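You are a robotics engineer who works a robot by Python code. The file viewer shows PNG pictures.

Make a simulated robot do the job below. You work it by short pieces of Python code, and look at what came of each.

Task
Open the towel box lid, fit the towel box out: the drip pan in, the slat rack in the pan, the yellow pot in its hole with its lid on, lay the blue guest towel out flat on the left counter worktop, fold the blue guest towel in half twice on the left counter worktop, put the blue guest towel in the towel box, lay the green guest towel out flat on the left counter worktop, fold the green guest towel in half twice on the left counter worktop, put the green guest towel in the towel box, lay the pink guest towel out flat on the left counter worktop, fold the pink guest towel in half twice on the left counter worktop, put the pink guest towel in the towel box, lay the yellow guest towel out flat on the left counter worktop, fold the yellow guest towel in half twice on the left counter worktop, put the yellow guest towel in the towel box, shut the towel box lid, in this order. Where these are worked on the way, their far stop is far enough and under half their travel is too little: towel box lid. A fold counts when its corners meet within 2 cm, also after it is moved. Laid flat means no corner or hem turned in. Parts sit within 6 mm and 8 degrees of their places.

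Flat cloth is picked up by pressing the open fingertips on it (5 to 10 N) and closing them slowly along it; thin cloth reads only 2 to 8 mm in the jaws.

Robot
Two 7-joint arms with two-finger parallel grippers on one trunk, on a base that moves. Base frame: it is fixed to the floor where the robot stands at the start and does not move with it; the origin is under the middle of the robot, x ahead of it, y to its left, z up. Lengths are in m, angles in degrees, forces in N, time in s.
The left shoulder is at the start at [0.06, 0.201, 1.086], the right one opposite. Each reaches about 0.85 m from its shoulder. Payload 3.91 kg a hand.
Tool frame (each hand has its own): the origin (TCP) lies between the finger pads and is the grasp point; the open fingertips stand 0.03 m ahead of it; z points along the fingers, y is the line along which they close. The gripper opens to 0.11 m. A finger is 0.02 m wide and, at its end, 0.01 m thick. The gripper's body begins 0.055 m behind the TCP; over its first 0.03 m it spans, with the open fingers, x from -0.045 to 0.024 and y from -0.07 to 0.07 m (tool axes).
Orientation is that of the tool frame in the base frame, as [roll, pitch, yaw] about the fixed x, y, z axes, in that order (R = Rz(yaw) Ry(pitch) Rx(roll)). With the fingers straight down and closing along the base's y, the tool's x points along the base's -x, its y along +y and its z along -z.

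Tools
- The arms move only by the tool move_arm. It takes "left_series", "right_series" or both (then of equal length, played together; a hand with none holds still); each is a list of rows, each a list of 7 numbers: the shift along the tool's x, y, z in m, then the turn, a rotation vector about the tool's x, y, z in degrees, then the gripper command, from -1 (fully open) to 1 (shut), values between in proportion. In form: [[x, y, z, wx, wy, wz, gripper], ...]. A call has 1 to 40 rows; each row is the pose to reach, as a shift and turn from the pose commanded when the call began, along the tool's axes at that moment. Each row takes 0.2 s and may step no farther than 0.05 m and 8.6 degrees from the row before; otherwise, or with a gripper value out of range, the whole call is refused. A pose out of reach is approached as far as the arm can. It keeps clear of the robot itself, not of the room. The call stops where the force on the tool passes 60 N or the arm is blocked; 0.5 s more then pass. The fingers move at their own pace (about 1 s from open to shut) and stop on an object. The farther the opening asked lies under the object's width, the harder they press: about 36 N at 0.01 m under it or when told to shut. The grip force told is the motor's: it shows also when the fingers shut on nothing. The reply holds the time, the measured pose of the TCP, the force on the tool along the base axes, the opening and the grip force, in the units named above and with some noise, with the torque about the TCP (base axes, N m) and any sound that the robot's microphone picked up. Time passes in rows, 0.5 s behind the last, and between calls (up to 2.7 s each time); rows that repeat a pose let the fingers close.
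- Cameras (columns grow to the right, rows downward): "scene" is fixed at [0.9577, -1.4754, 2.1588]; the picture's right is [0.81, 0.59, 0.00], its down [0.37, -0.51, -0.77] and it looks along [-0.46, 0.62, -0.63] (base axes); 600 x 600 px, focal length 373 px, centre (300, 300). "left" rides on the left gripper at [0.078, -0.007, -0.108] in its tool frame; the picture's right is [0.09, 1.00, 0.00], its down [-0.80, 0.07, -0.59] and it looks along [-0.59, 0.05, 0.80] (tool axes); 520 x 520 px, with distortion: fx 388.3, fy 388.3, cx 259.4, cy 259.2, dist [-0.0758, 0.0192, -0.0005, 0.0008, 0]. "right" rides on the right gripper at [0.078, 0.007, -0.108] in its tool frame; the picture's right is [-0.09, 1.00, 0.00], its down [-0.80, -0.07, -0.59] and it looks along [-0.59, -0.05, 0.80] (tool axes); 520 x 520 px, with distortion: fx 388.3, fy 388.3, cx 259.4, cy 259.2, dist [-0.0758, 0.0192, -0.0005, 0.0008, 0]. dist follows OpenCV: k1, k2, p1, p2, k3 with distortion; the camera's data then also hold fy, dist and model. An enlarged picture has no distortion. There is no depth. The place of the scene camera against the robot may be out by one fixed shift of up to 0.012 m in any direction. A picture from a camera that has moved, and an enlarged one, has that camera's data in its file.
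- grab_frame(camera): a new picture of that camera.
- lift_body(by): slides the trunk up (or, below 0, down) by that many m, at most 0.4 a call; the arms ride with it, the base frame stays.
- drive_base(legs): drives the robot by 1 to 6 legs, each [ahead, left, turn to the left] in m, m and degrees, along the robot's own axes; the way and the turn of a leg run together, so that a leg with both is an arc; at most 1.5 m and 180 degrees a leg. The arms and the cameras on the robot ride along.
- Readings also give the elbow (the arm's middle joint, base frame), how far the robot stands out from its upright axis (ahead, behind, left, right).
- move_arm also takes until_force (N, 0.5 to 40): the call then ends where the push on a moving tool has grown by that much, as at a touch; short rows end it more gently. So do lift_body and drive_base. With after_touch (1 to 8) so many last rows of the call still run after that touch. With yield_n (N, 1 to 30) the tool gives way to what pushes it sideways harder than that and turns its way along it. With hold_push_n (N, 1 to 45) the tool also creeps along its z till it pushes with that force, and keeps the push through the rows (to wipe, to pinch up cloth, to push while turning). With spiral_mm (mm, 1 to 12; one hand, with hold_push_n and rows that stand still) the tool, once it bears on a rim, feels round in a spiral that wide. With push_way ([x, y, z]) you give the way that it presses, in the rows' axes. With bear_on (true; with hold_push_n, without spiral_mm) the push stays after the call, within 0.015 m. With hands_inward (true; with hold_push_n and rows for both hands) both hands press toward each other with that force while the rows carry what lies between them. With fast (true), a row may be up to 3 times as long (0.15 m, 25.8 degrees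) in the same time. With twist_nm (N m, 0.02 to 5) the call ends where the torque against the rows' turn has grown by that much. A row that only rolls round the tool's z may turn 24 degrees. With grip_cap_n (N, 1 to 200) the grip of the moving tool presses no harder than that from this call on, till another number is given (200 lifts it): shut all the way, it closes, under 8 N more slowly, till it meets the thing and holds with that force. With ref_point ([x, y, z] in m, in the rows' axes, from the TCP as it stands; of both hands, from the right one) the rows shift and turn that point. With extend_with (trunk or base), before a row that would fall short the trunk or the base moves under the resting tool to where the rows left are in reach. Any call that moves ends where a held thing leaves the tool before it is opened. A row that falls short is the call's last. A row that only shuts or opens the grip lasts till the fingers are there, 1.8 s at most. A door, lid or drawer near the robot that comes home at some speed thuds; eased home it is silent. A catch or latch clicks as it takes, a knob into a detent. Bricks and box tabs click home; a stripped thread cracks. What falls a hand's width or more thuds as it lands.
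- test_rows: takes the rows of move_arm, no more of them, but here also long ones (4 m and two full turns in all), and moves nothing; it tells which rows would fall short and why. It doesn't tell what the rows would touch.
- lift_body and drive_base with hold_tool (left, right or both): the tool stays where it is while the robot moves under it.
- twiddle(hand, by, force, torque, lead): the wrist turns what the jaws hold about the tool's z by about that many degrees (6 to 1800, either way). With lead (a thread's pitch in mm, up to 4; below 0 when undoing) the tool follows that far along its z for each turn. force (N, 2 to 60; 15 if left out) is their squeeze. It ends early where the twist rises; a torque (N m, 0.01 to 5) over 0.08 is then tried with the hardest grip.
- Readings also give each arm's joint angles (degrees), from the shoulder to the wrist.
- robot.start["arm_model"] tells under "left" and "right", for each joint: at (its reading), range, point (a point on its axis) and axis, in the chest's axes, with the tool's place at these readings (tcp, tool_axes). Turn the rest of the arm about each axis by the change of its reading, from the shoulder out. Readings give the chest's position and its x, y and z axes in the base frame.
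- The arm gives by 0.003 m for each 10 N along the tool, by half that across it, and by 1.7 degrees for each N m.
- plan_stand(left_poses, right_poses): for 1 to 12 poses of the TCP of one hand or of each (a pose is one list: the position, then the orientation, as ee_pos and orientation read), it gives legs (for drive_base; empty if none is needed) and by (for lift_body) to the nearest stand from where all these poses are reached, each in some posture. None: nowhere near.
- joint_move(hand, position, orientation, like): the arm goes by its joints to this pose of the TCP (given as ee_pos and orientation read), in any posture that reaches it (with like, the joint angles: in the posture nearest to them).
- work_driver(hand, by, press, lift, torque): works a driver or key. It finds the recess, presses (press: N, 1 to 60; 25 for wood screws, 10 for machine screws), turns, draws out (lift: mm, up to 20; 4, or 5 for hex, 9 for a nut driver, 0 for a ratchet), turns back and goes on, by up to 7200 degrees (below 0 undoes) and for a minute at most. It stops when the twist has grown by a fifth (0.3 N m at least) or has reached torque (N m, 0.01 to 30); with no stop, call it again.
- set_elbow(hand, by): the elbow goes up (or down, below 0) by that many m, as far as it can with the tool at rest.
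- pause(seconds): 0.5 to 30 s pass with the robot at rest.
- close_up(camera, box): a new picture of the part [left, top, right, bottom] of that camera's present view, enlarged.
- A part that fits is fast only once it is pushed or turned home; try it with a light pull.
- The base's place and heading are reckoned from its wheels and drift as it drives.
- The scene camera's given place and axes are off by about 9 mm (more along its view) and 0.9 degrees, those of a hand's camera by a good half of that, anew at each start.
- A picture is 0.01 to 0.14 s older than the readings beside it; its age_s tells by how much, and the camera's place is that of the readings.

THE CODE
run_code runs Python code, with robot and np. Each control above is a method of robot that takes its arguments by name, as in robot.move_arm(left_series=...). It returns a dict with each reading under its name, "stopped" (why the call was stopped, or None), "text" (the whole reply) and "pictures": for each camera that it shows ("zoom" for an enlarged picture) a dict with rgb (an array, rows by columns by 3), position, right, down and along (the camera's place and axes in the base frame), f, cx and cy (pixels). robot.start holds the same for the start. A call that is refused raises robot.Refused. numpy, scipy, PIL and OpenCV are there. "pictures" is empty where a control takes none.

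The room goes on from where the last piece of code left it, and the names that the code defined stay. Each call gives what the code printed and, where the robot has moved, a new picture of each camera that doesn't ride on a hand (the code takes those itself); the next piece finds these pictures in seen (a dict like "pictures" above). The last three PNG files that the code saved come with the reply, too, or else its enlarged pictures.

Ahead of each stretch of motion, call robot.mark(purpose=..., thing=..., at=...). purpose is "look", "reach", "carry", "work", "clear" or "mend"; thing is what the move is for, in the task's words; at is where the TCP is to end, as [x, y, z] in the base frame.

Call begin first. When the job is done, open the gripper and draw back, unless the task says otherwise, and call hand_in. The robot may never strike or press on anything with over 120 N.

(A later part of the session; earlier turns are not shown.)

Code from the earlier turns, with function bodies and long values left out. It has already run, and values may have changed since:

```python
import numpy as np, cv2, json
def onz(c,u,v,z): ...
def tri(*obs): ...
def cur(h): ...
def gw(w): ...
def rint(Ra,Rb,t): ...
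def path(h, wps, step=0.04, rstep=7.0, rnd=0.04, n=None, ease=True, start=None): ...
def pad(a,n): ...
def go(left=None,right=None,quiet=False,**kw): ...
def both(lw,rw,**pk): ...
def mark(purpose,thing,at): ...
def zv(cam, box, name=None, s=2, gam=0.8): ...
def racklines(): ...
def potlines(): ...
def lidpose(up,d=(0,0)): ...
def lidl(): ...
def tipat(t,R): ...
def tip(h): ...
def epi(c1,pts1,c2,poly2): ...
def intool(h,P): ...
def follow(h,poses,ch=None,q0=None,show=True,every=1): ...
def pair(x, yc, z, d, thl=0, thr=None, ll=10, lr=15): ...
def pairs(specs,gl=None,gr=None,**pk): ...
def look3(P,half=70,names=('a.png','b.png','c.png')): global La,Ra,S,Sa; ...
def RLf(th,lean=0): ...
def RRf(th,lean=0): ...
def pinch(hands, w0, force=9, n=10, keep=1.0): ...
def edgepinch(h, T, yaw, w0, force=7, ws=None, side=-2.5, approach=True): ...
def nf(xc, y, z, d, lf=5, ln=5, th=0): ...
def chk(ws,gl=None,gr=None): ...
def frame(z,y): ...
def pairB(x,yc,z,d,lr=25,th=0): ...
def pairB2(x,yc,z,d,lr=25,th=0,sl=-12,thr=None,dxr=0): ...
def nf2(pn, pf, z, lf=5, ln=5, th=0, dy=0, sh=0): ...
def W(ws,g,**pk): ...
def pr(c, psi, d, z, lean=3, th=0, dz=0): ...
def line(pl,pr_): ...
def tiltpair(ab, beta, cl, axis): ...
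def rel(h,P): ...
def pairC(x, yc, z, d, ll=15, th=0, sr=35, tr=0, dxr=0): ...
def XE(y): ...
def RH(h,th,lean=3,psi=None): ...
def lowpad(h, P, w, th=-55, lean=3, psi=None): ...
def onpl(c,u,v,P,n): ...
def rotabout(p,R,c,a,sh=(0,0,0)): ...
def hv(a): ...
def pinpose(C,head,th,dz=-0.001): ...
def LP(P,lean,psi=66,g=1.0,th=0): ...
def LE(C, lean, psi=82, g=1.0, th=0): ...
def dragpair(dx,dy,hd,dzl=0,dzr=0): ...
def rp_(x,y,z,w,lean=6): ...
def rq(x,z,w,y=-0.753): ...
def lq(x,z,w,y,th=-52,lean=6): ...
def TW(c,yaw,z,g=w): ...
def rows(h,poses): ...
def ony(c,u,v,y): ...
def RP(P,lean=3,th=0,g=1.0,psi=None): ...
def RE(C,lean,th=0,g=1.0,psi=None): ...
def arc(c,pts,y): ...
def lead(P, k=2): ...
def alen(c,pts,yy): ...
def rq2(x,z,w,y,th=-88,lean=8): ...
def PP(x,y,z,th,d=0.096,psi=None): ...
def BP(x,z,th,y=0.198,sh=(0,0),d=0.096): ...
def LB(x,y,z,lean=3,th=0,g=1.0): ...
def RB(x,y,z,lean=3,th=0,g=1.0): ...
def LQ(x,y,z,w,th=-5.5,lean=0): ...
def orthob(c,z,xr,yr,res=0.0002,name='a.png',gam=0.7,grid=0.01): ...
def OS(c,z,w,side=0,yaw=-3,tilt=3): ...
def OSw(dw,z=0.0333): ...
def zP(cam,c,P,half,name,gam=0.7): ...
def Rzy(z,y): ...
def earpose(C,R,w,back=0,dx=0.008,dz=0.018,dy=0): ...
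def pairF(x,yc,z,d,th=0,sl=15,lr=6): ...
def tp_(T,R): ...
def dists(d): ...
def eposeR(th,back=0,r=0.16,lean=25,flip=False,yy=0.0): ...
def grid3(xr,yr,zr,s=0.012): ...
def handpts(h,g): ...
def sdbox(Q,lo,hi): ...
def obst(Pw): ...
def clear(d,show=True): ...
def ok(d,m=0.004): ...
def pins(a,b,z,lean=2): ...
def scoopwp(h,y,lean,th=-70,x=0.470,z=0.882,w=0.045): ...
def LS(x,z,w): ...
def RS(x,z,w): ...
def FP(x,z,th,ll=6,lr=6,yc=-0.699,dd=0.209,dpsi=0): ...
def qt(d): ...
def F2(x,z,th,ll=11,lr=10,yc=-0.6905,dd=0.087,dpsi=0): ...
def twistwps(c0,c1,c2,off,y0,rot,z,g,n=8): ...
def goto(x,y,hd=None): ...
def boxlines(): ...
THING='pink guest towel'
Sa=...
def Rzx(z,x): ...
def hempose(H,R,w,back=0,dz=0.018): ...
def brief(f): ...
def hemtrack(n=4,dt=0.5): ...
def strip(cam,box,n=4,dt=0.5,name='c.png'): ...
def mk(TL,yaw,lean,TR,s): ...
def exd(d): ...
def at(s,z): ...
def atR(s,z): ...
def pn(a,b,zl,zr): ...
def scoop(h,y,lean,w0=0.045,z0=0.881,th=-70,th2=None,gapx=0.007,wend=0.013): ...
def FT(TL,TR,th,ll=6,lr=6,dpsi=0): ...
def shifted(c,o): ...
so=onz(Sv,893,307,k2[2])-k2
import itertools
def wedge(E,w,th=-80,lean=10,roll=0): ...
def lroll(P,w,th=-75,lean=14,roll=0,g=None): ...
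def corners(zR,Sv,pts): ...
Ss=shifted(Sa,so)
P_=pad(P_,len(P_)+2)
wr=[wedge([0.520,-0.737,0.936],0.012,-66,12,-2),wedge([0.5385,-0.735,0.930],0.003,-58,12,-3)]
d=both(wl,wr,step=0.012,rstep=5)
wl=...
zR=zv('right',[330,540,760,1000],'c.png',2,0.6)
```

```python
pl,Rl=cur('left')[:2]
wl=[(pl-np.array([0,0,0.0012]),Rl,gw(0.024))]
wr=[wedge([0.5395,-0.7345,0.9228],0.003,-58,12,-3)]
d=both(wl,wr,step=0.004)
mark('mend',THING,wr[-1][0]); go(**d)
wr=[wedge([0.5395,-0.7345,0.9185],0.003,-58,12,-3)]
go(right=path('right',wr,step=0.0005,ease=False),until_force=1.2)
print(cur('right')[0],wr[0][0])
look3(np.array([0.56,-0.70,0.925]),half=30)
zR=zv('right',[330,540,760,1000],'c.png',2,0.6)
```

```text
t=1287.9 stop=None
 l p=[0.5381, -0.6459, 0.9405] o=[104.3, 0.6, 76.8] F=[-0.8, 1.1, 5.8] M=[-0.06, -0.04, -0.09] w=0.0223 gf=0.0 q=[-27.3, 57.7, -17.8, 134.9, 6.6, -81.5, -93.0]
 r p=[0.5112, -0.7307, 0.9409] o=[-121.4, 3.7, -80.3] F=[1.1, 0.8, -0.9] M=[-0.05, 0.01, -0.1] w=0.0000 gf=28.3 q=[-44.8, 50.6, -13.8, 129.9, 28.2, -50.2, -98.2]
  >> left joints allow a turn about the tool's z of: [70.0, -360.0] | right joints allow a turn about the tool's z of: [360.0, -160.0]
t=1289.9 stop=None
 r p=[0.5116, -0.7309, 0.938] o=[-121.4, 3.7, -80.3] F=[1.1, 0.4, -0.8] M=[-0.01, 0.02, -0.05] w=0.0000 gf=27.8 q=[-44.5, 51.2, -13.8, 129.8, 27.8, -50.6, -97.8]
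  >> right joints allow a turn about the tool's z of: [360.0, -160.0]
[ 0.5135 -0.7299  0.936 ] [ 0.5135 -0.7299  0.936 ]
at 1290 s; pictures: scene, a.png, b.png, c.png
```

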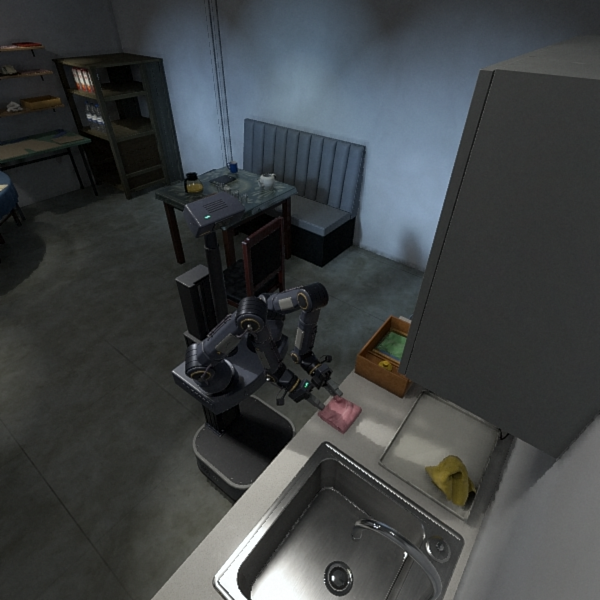

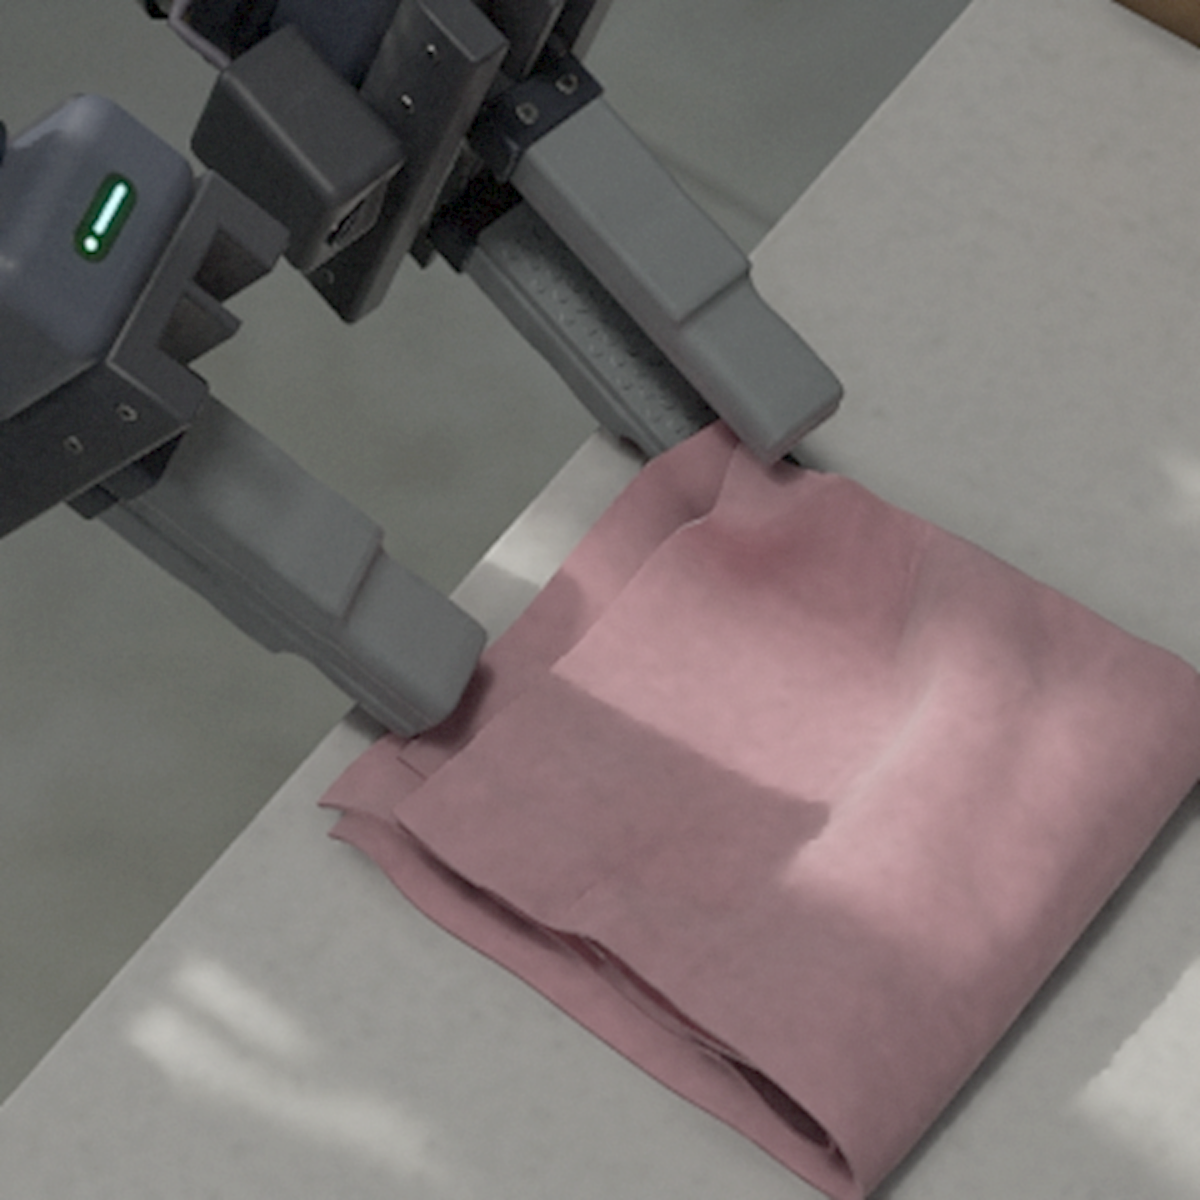

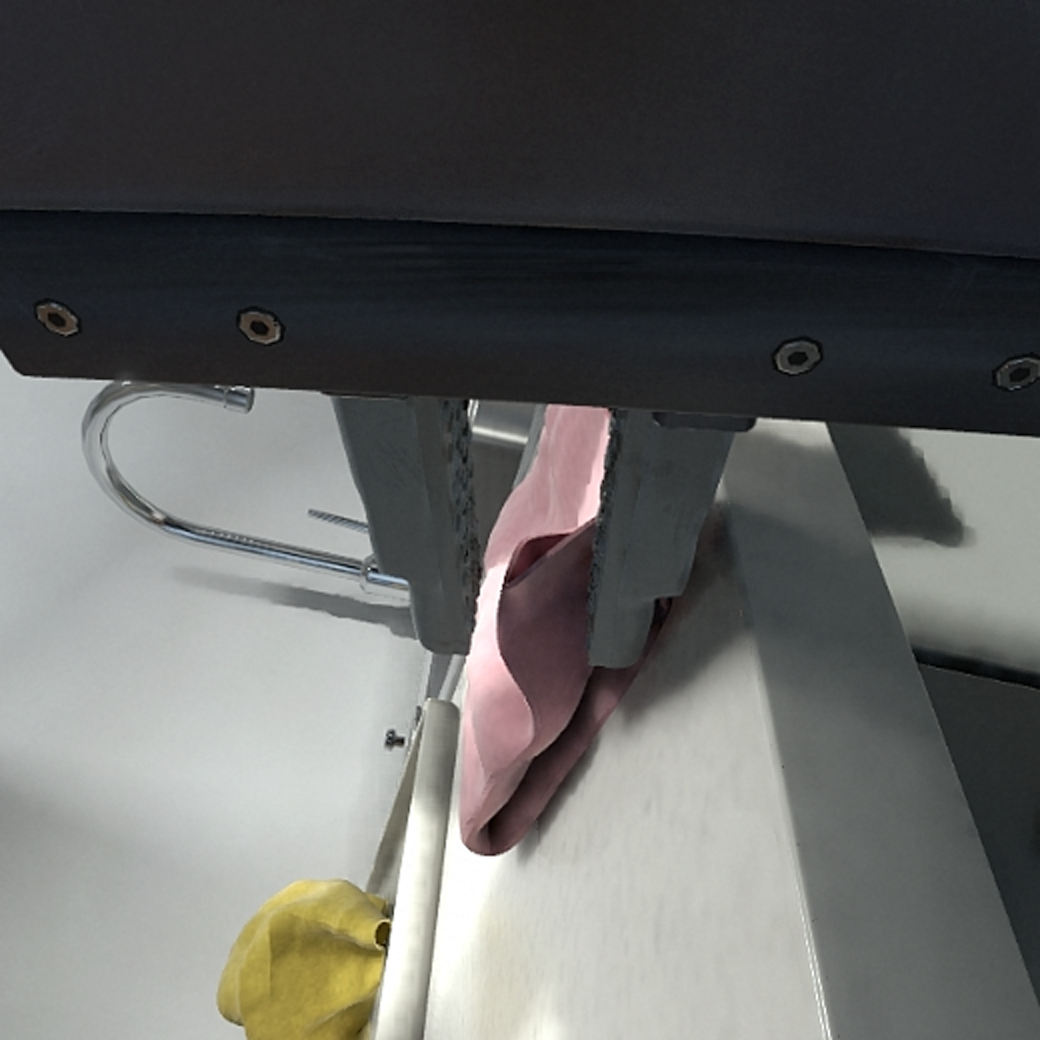

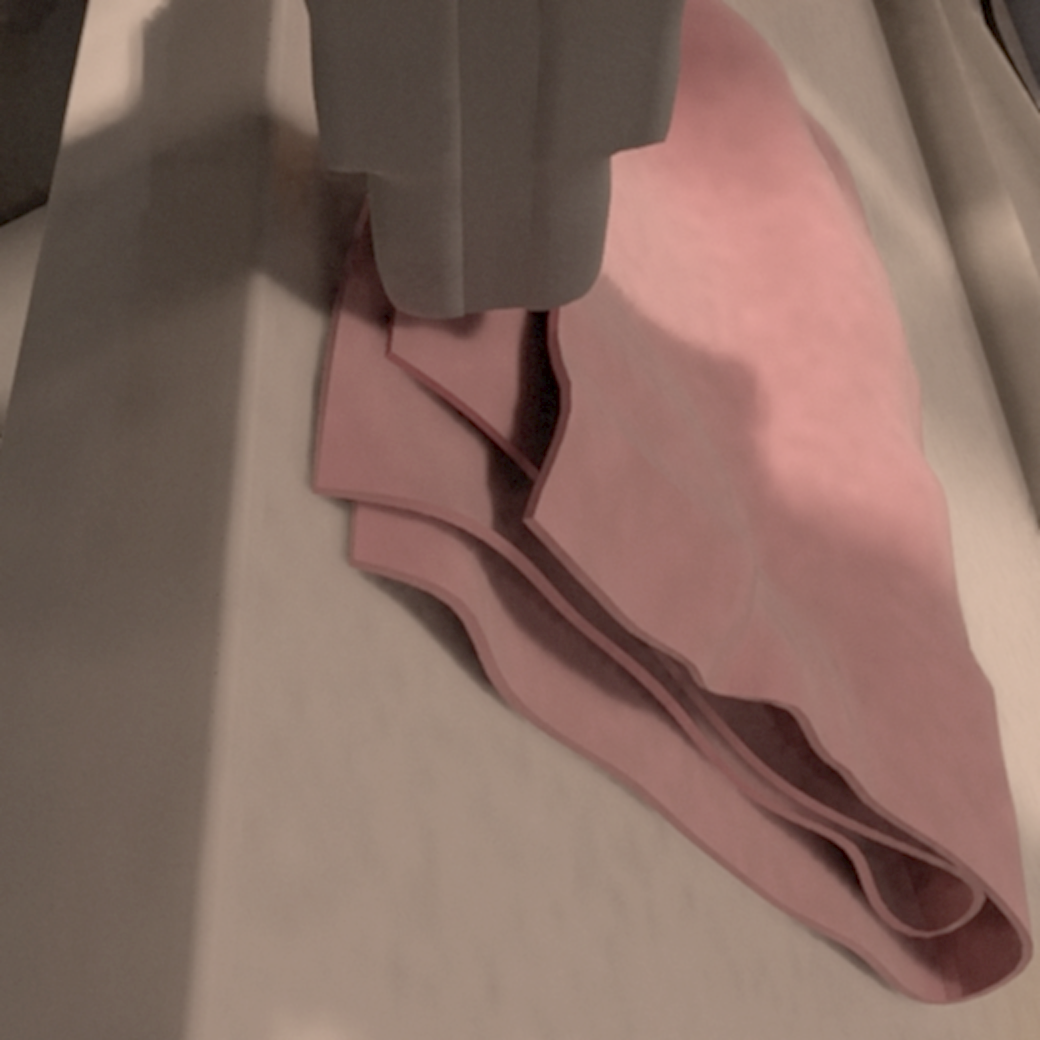

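```python
C=corners(zR,Sa,(('bot',(352,562),(329,835)),('2nd',(315,488),(318,803)),('3rd',(390,353),(398,757)),('top',(526,519),(393,808))))
wr=[wedge([0.5388,-0.7435,0.9181],0.003,-58,12,-3)]
mark('mend',THING,wr[-1][0]); go(right=path('right',wr,step=0.002))
look3(np.array([0.56,-0.70,0.925]),half=30)
zR=zv('right',[330,540,760,1000],'c.png',2,0.6)
```

```text
bot (array([ 0.5307, -0.7612,  0.9096]), [0.0035, 0.0035])
2nd (array([ 0.5251, -0.7571,  0.9101]), [0.0034, 0.0034])
3rd (array([ 0.5326, -0.7415,  0.9129]), [0.0032, 0.0032])
top (array([ 0.5409, -0.7562,  0.9207]), [0.0029, 0.0029])
bot 2nd [ 5.5 -4.1 -0.4] 6.9
bot 3rd [ -1.9 -19.7  -3.3] 20.1
bot top [-10.3  -5.  -11. ] 15.9
2nd 3rd [ -7.4 -15.6  -2.9] 17.5
2nd top [-15.8  -0.9 -10.6] 19.1
3rd top [-8.4 14.7 -7.7] 18.6
t=1291.4 stop=None
 r p=[0.5112, -0.74, 0.937] o=[-121.4, 3.7, -80.4] F=[0.7, 1.0, -0.8] M=[-0.06, 0.0, -0.12] w=0.0000 gf=28.2 q=[-43.3, 50.7, -14.2, 130.8, 25.8, -51.2, -97.1]
  >> right joints allow a turn about the tool's z of: [360.0, -150.0]
at 1291 s; pictures: scene, a.png, b.png, c.png
```

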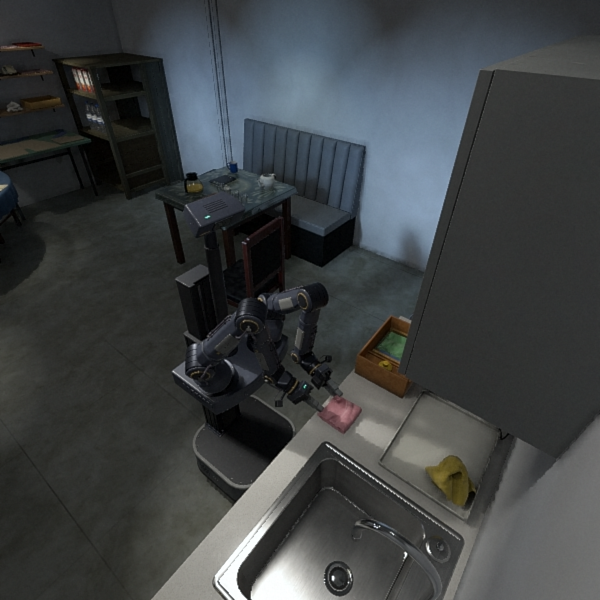

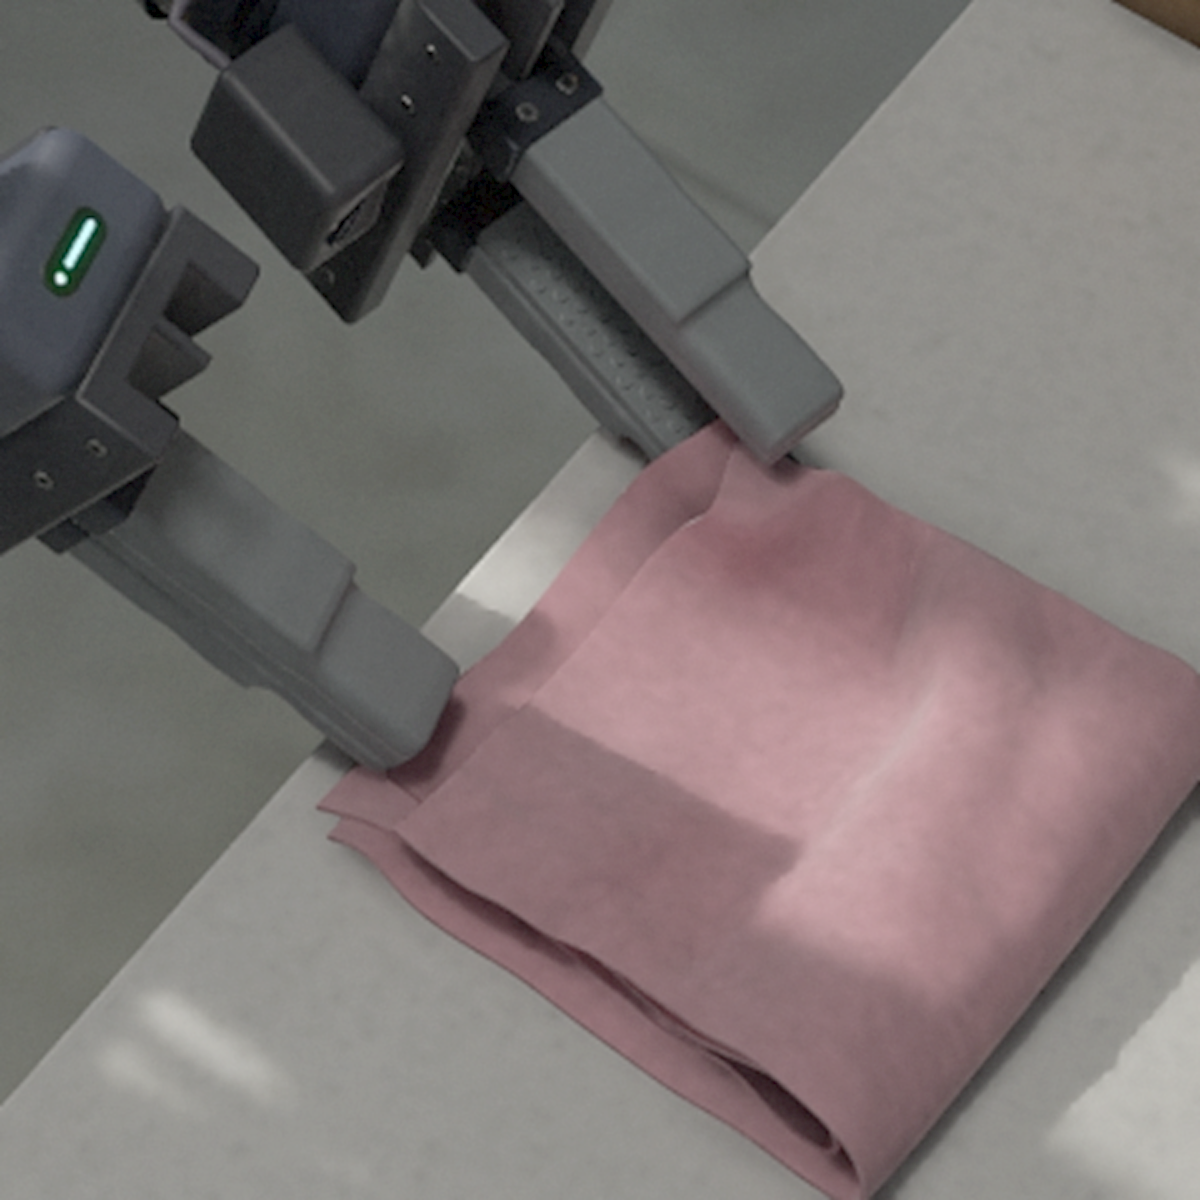

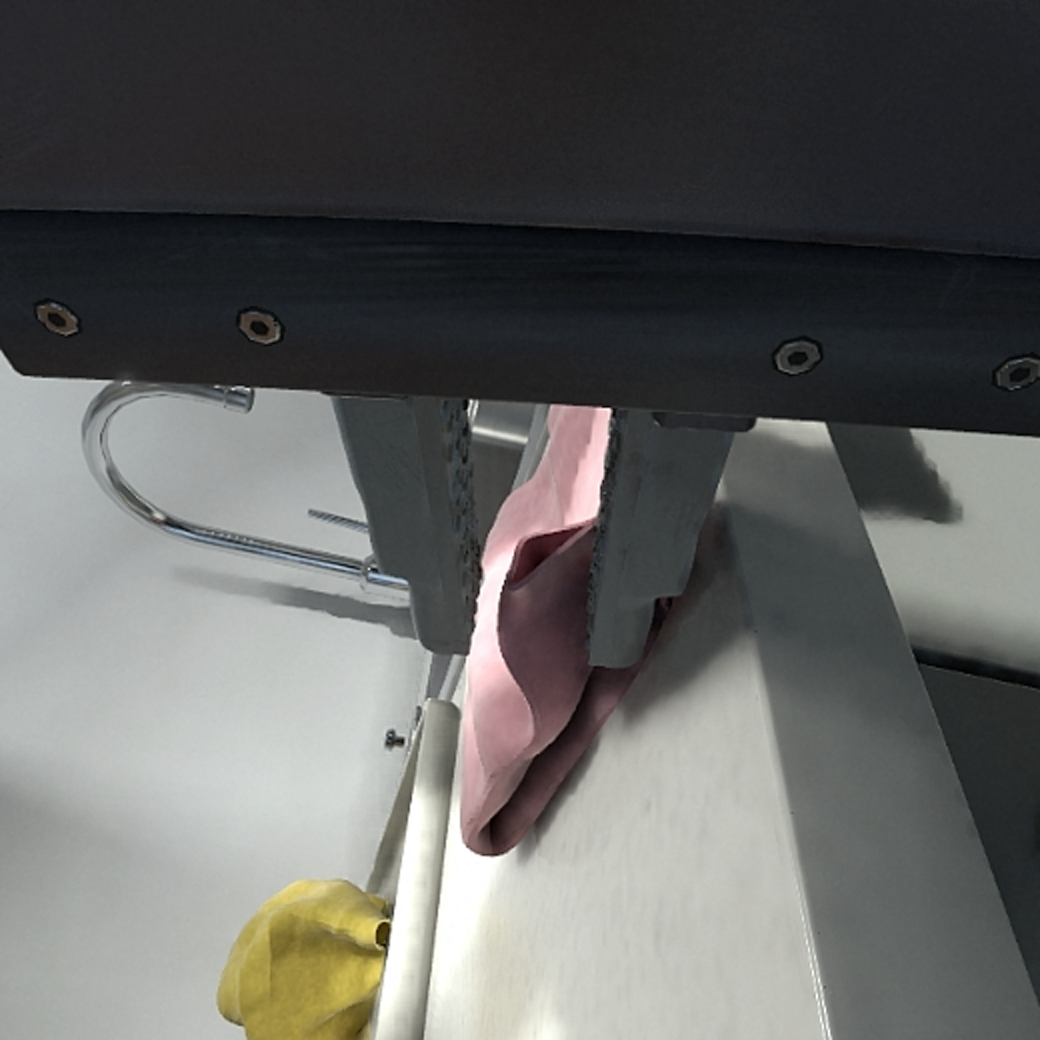

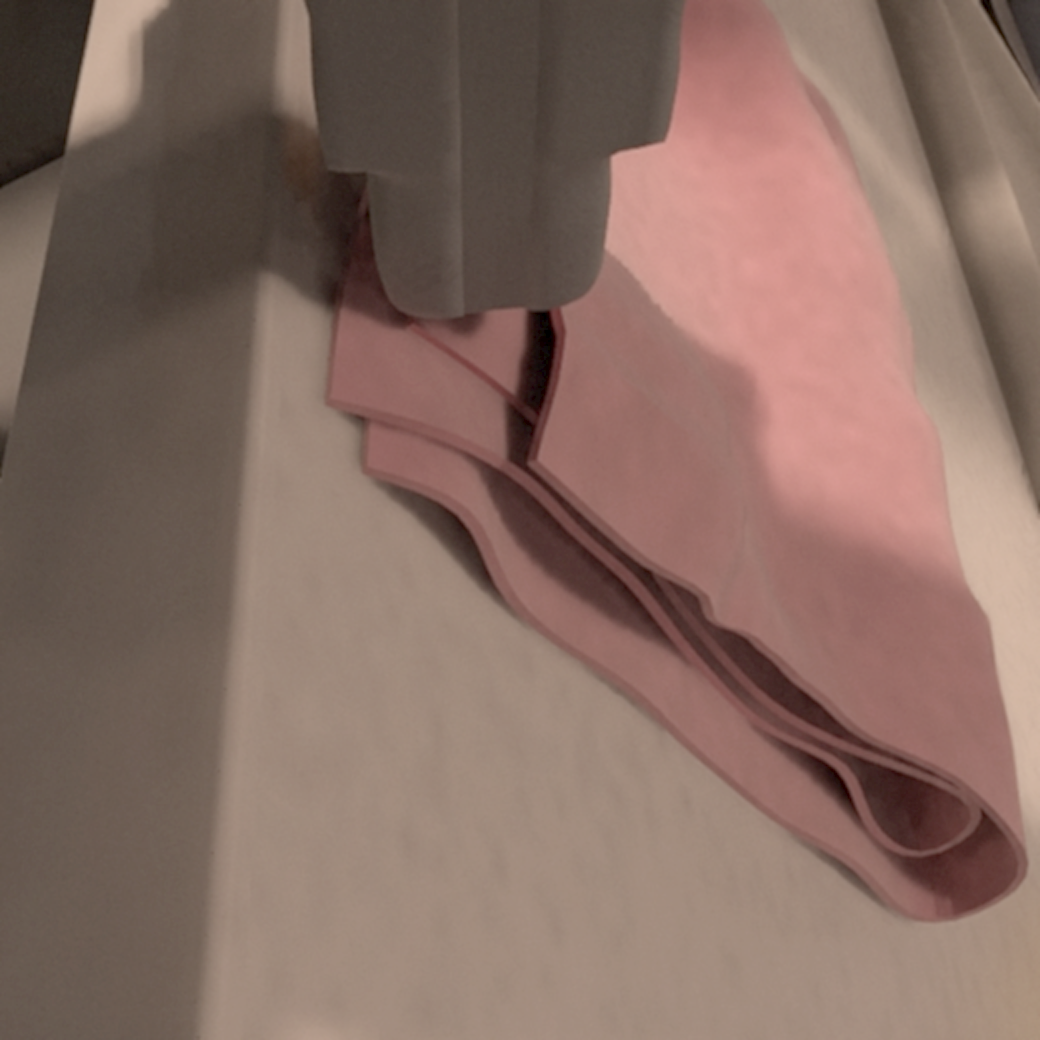

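```python
wr=[wedge([0.5385,-0.744,0.933],0.003,-58,12,-3),wedge([0.553,-0.748,0.9365],0.003,-58,12,-4),wedge([0.5665,-0.749,0.933],0.003,-58,12,-5),wedge([0.5665,-0.749,0.9205],0.003,-58,12,-5),wedge([0.5555,-0.749,0.9203],0.003,-58,12,-5)]
d=dict(right=path('right',wr,step=0.005,rnd=0.004))
print(len(d['right']))
if ok(d,0.001):
    mark('mend',THING,wr[-1][0]); go(**d)
look3(np.array([0.56,-0.70,0.925]),half=30)
zR=zv('right',[250,460,760,1000],'c.png',2,0.6)
```

```text
15
clearance mm: r fingers-counter 6 (row 14)
every row is in reach
t=1294.7 stop=None
 r p=[0.5276, -0.745, 0.9391] o=[-121.3, 1.9, -79.3] F=[1.2, 0.6, -0.5] M=[-0.04, 0.03, -0.07] w=0.0000 gf=28.1 q=[-42.3, 50.4, -16.0, 128.7, 23.5, -48.7, -98.9]
  >> right joints allow a turn about the tool's z of: [360.0, -150.0]
at 1295 s; pictures: scene, a.png, b.png, c.png
```

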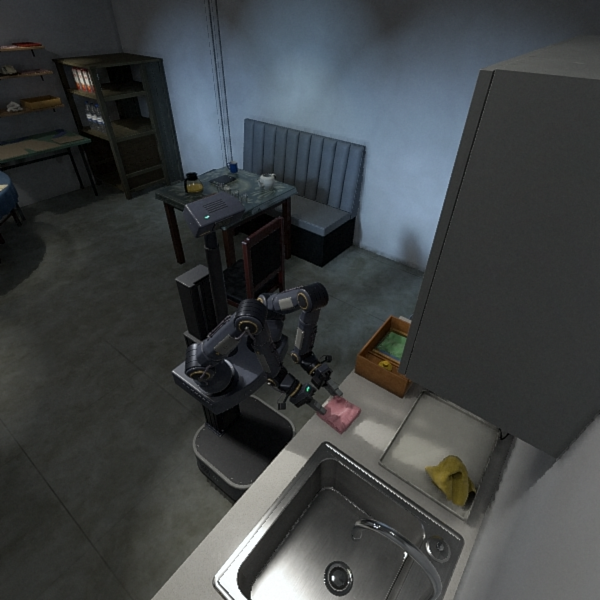

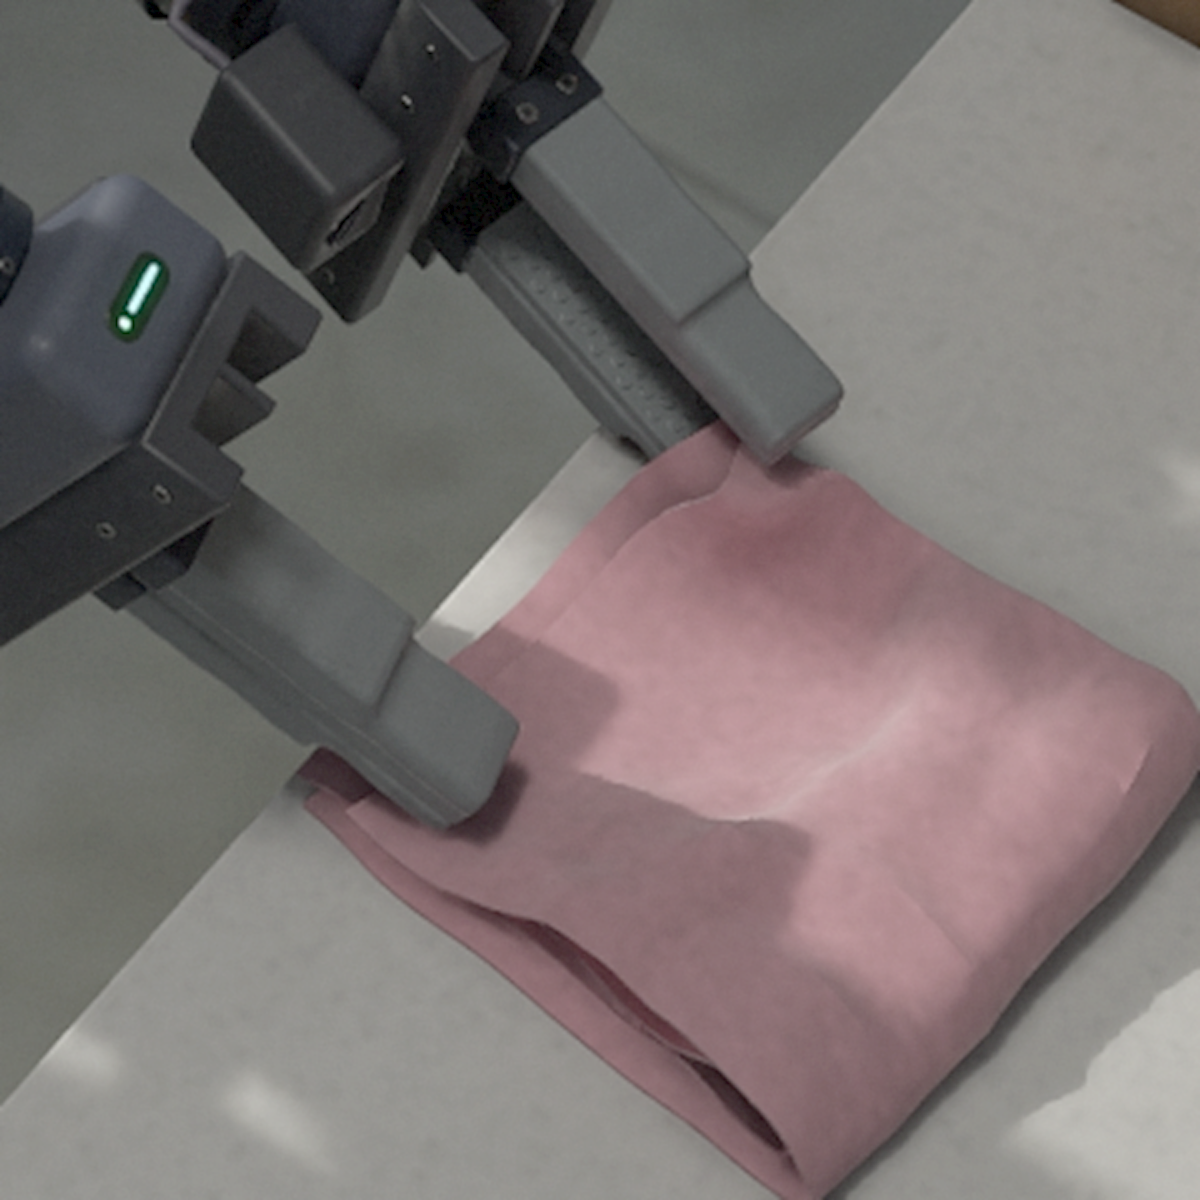

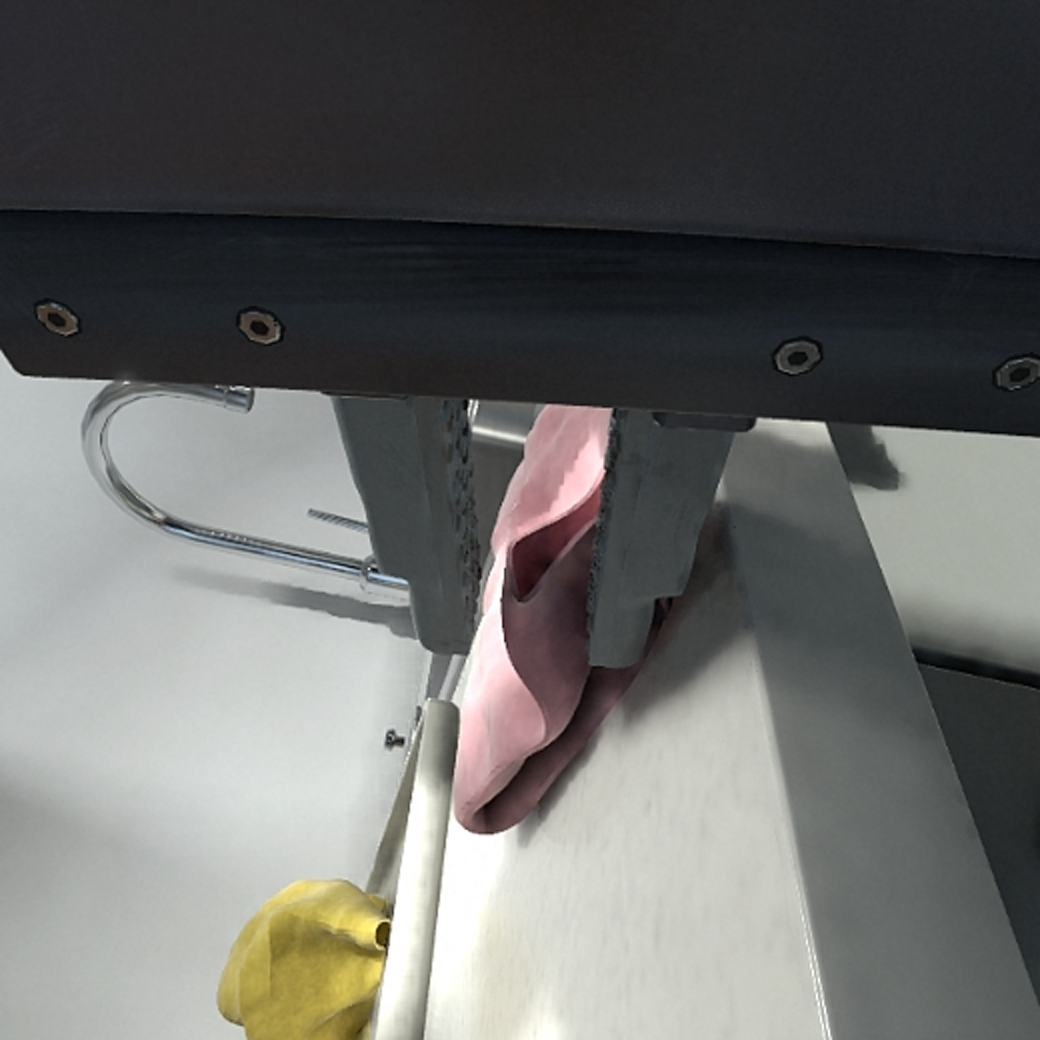

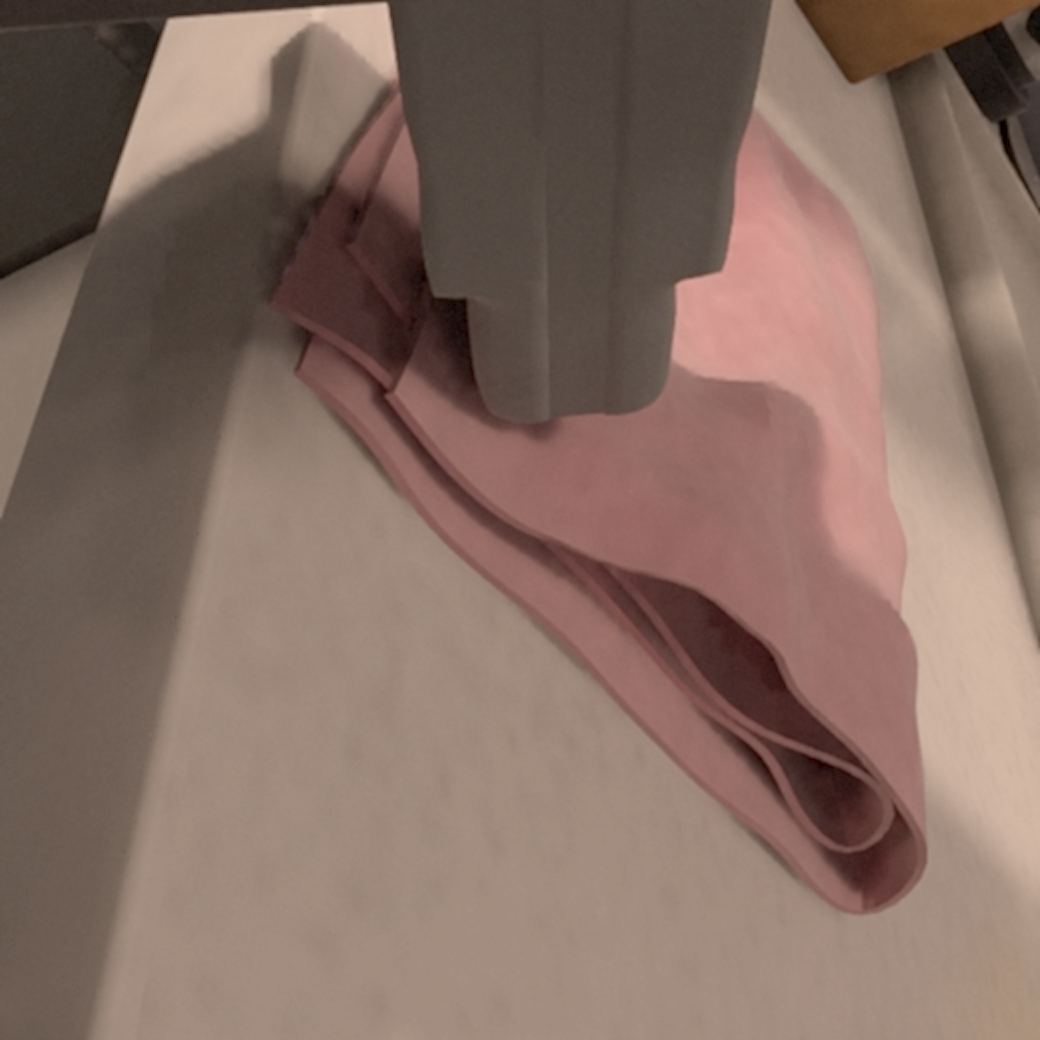

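```python
C=corners(zR,Sa,(('bot',(298,372),(303,803)),('2nd',(271,303),(298,776)),('top',(386,397),(347,810))))
for z in (0.912,0.9135,0.915): print('3rd',onz(zR,347,245,z))
print([onz(zR,*p,C[k][2]) for k,p in (('bot',(298,372)),('2nd',(271,303)),('top',(386,397)))])
```

```text
bot (array([ 0.5231, -0.76  ,  0.9111]), [0.0029, 0.0029])
2nd (array([ 0.5186, -0.7552,  0.9109]), [0.0033, 0.0033])
top (array([ 0.532 , -0.7585,  0.9146]), [0.0027, 0.0027])
bot 2nd [ 4.5 -4.8  0.3] 6.6
bot top [-8.9 -1.4 -3.5] 9.7
2nd top [-13.4   3.4  -3.7] 14.3
3rd [ 0.5279 -0.7375  0.912 ]
3rd [ 0.5262 -0.7395  0.9135]
3rd [ 0.5245 -0.7414  0.915 ]
[array([ 0.5239, -0.7559,  0.9111]), array([ 0.5193, -0.7506,  0.9109]), array([ 0.533 , -0.7548,  0.9146])]
at 1295 s; pictures: none, as the robot has not moved
```

```python
print(TW([0.607,-0.705],-10,0.93,gw(0.06)))
print(rq2(0.5145,0.9055,0.036,-0.741,-84,11))
wl=[lroll([0.563,-0.650,0.9245],0.028,-75,11,2),lroll([0.545,-0.644,0.926],0.030,-74,12,2),lroll([0.528,-0.640,0.934],0.034,-68,12,2)]
d1=dict(left=path('left',wl,step=0.008,rnd=0.006))
print(len(d1['left']))
if ok(d1,0.0):
    mark('clear',THING,wl[-1][0]); go(**d1)
look3(np.array([0.58,-0.70,0.925]),half=36)
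```

```text
(array([ 0.607, -0.705,  0.96 ]), array([[-0.9848,  0.1736,  0.    ],
       [ 0.1736,  0.9848,  0.    ],
       [ 0.    ,  0.    , -1.    ]]), -0.09090909090909083)
(array([ 0.4869, -0.7456,  0.9265]), array([[ 0.1511, -0.1044,  0.983 ],
       [-0.9883,  0.0041,  0.1523],
       [-0.0199, -0.9945, -0.1026]]), 0.34545454545454546)
7
clearance mm: l fingers-counter 6 (row 0)
every row is in reach
t=1296.5 stop=None
 l p=[0.5073, -0.6326, 0.9604] o=[111.7, 2.8, 75.8] F=[0.1, 0.7, 0.4] M=[-0.01, 0.04, -0.08] w=0.0335 gf=0.0 q=[-28.9, 46.2, -19.4, 142.2, 3.6, -70.3, -92.8]
  >> left joints allow a turn about the tool's z of: [100.0, -360.0]
at 1296 s; pictures: scene, a.png, b.png, c.png
```

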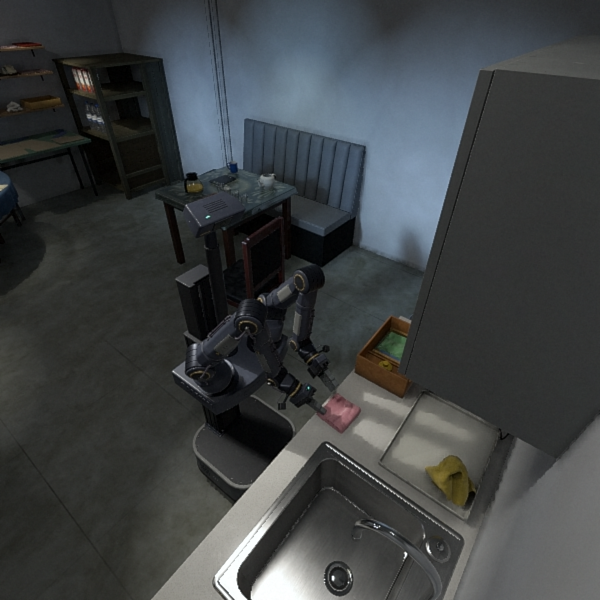

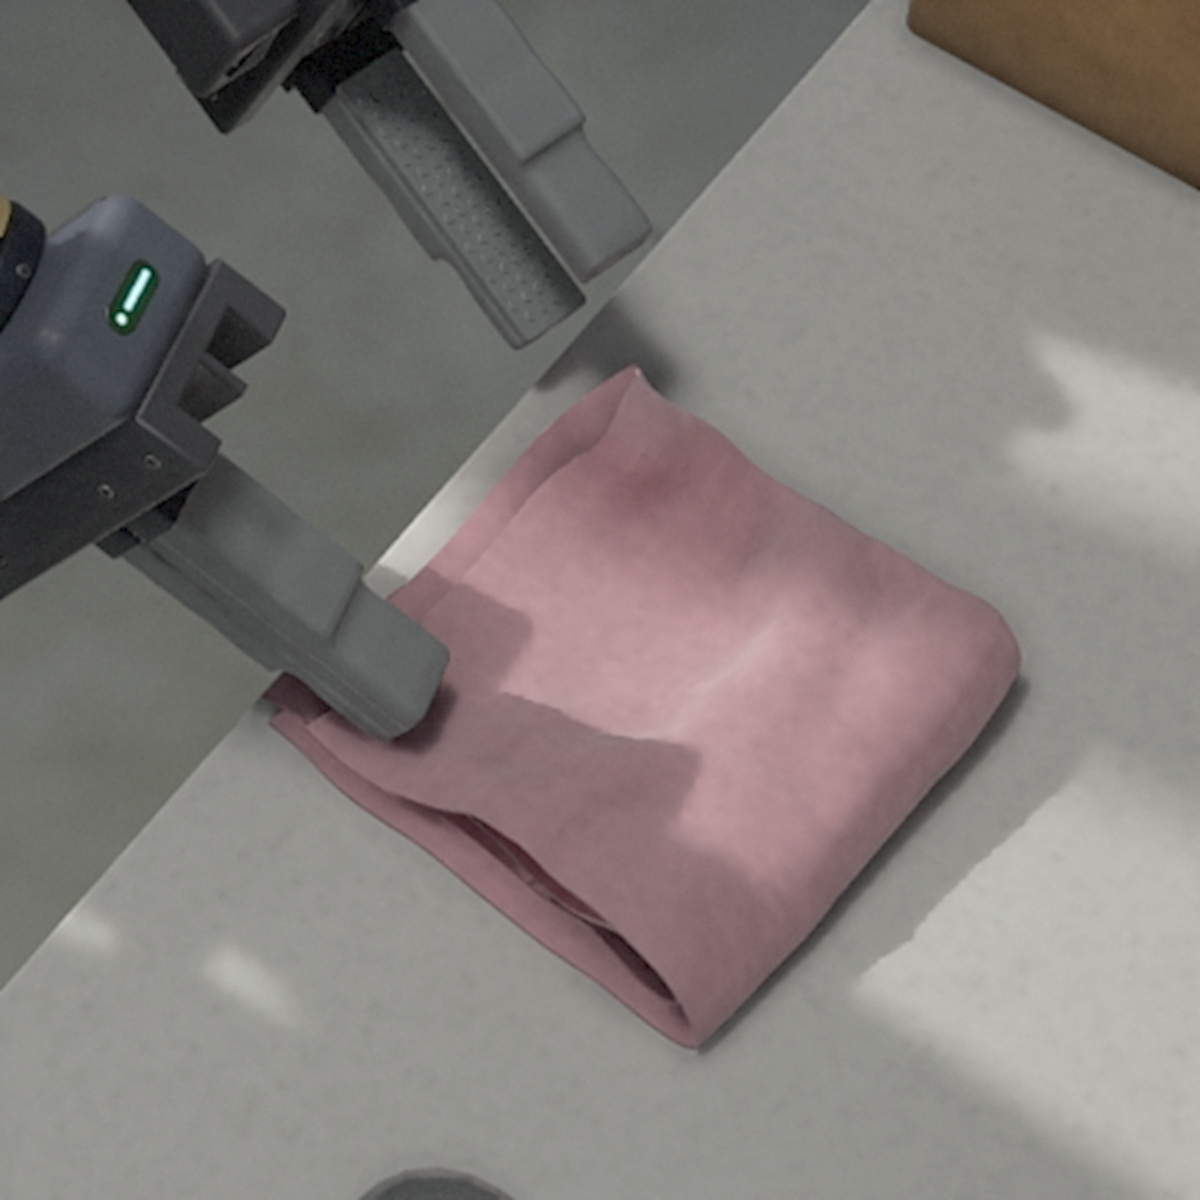

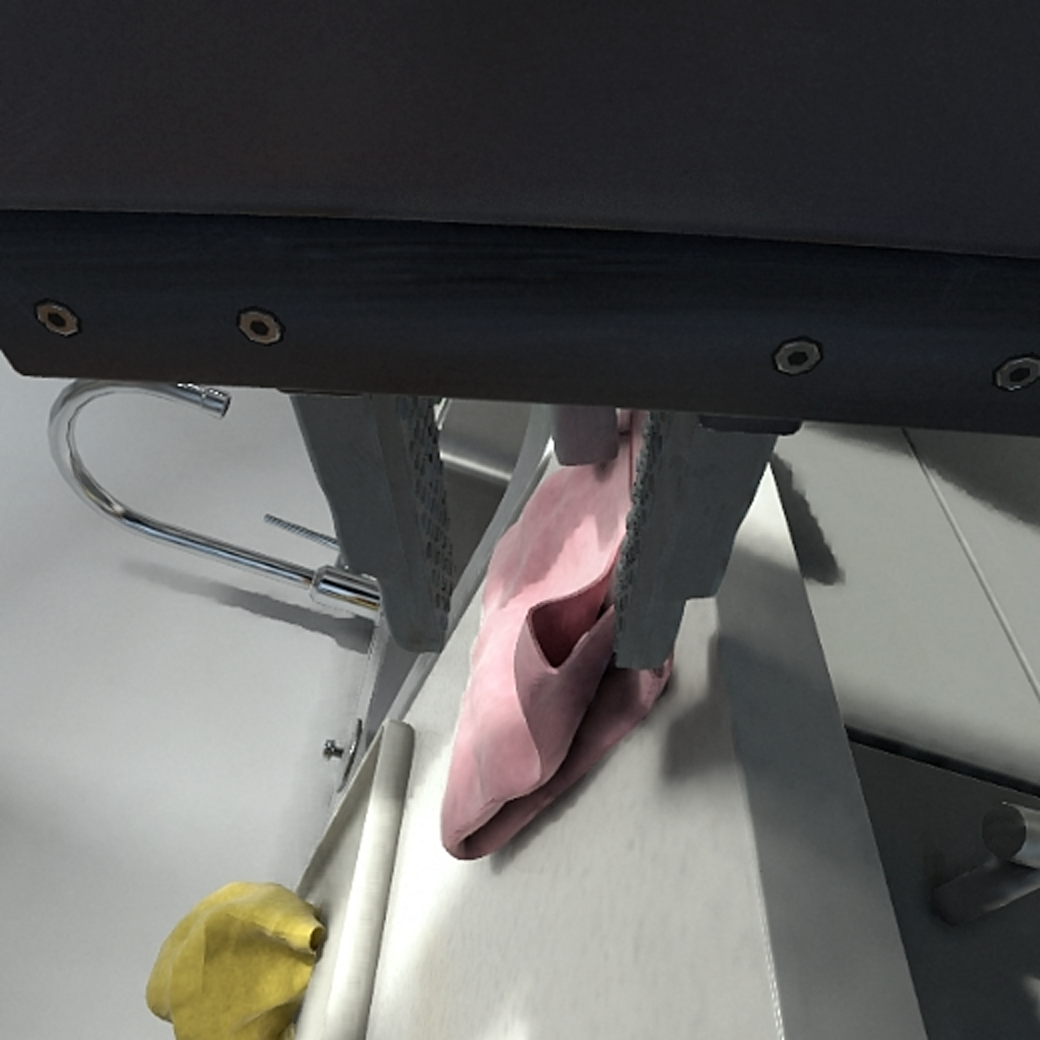

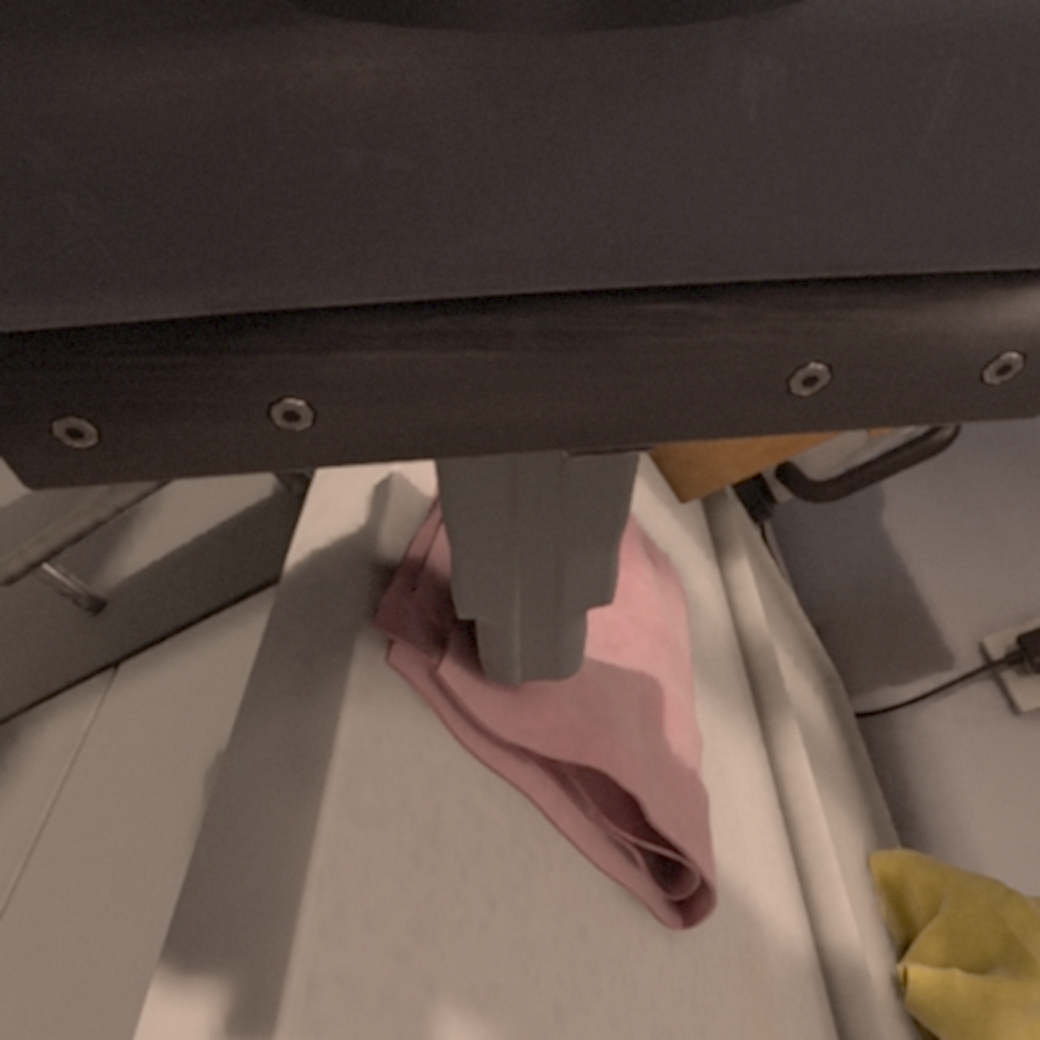

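```python
Ss=shifted(Sa,so)
Q=[onz(Ss,272,722,0.911),onz(Ss,637,370,0.934),onz(Ss,1020,665,0.917),onz(Ss,695,1045,0.915)]
print(np.array(Q),np.mean(Q,0))
wr=[wedge([0.554,-0.749,0.934],0.003,-58,12,-5),rq2(0.515,0.938,0.016,-0.742,-68,11),rq2(0.497,0.918,0.032,-0.741,-80,11),rq2(0.499,0.9045,0.036,-0.741,-84,11),rq2(0.5135,0.9045,0.036,-0.741,-84,11)]
tw=TW([0.604,-0.703],-9,0.945,gw(0.06))
Rl=cur('left')[1]
wl=[lowpad('left',[0.535,-0.632,0.968],0.042,-40,12),(np.array([0.575,-0.655,1.012]),rint(lowpad('left',[0.535,-0.632,0.968],0.042,-20,12)[1],tw[1],0.35),gw(0.052)),(np.array([0.603,-0.695,0.998]),rint(Rl,tw[1],0.93),gw(0.06)),tw]
d=both(wl,wr,step=0.03,rnd=0.008)
print({k:len(v) for k,v in d.items()})
print(ok(d,0.001))
```

```text
[[ 0.5253 -0.7634  0.911 ]
 [ 0.5489 -0.646   0.934 ]
 [ 0.6573 -0.652   0.917 ]
 [ 0.6465 -0.7776  0.915 ]] [ 0.5945 -0.7097  0.9193]
{'left': 20, 'right': 20}
clearance mm: l fingers-counter 21 (row 0), r fingers-counter 6 (row 19)
every row is in reach
True
at 1296 s; pictures: scene
```

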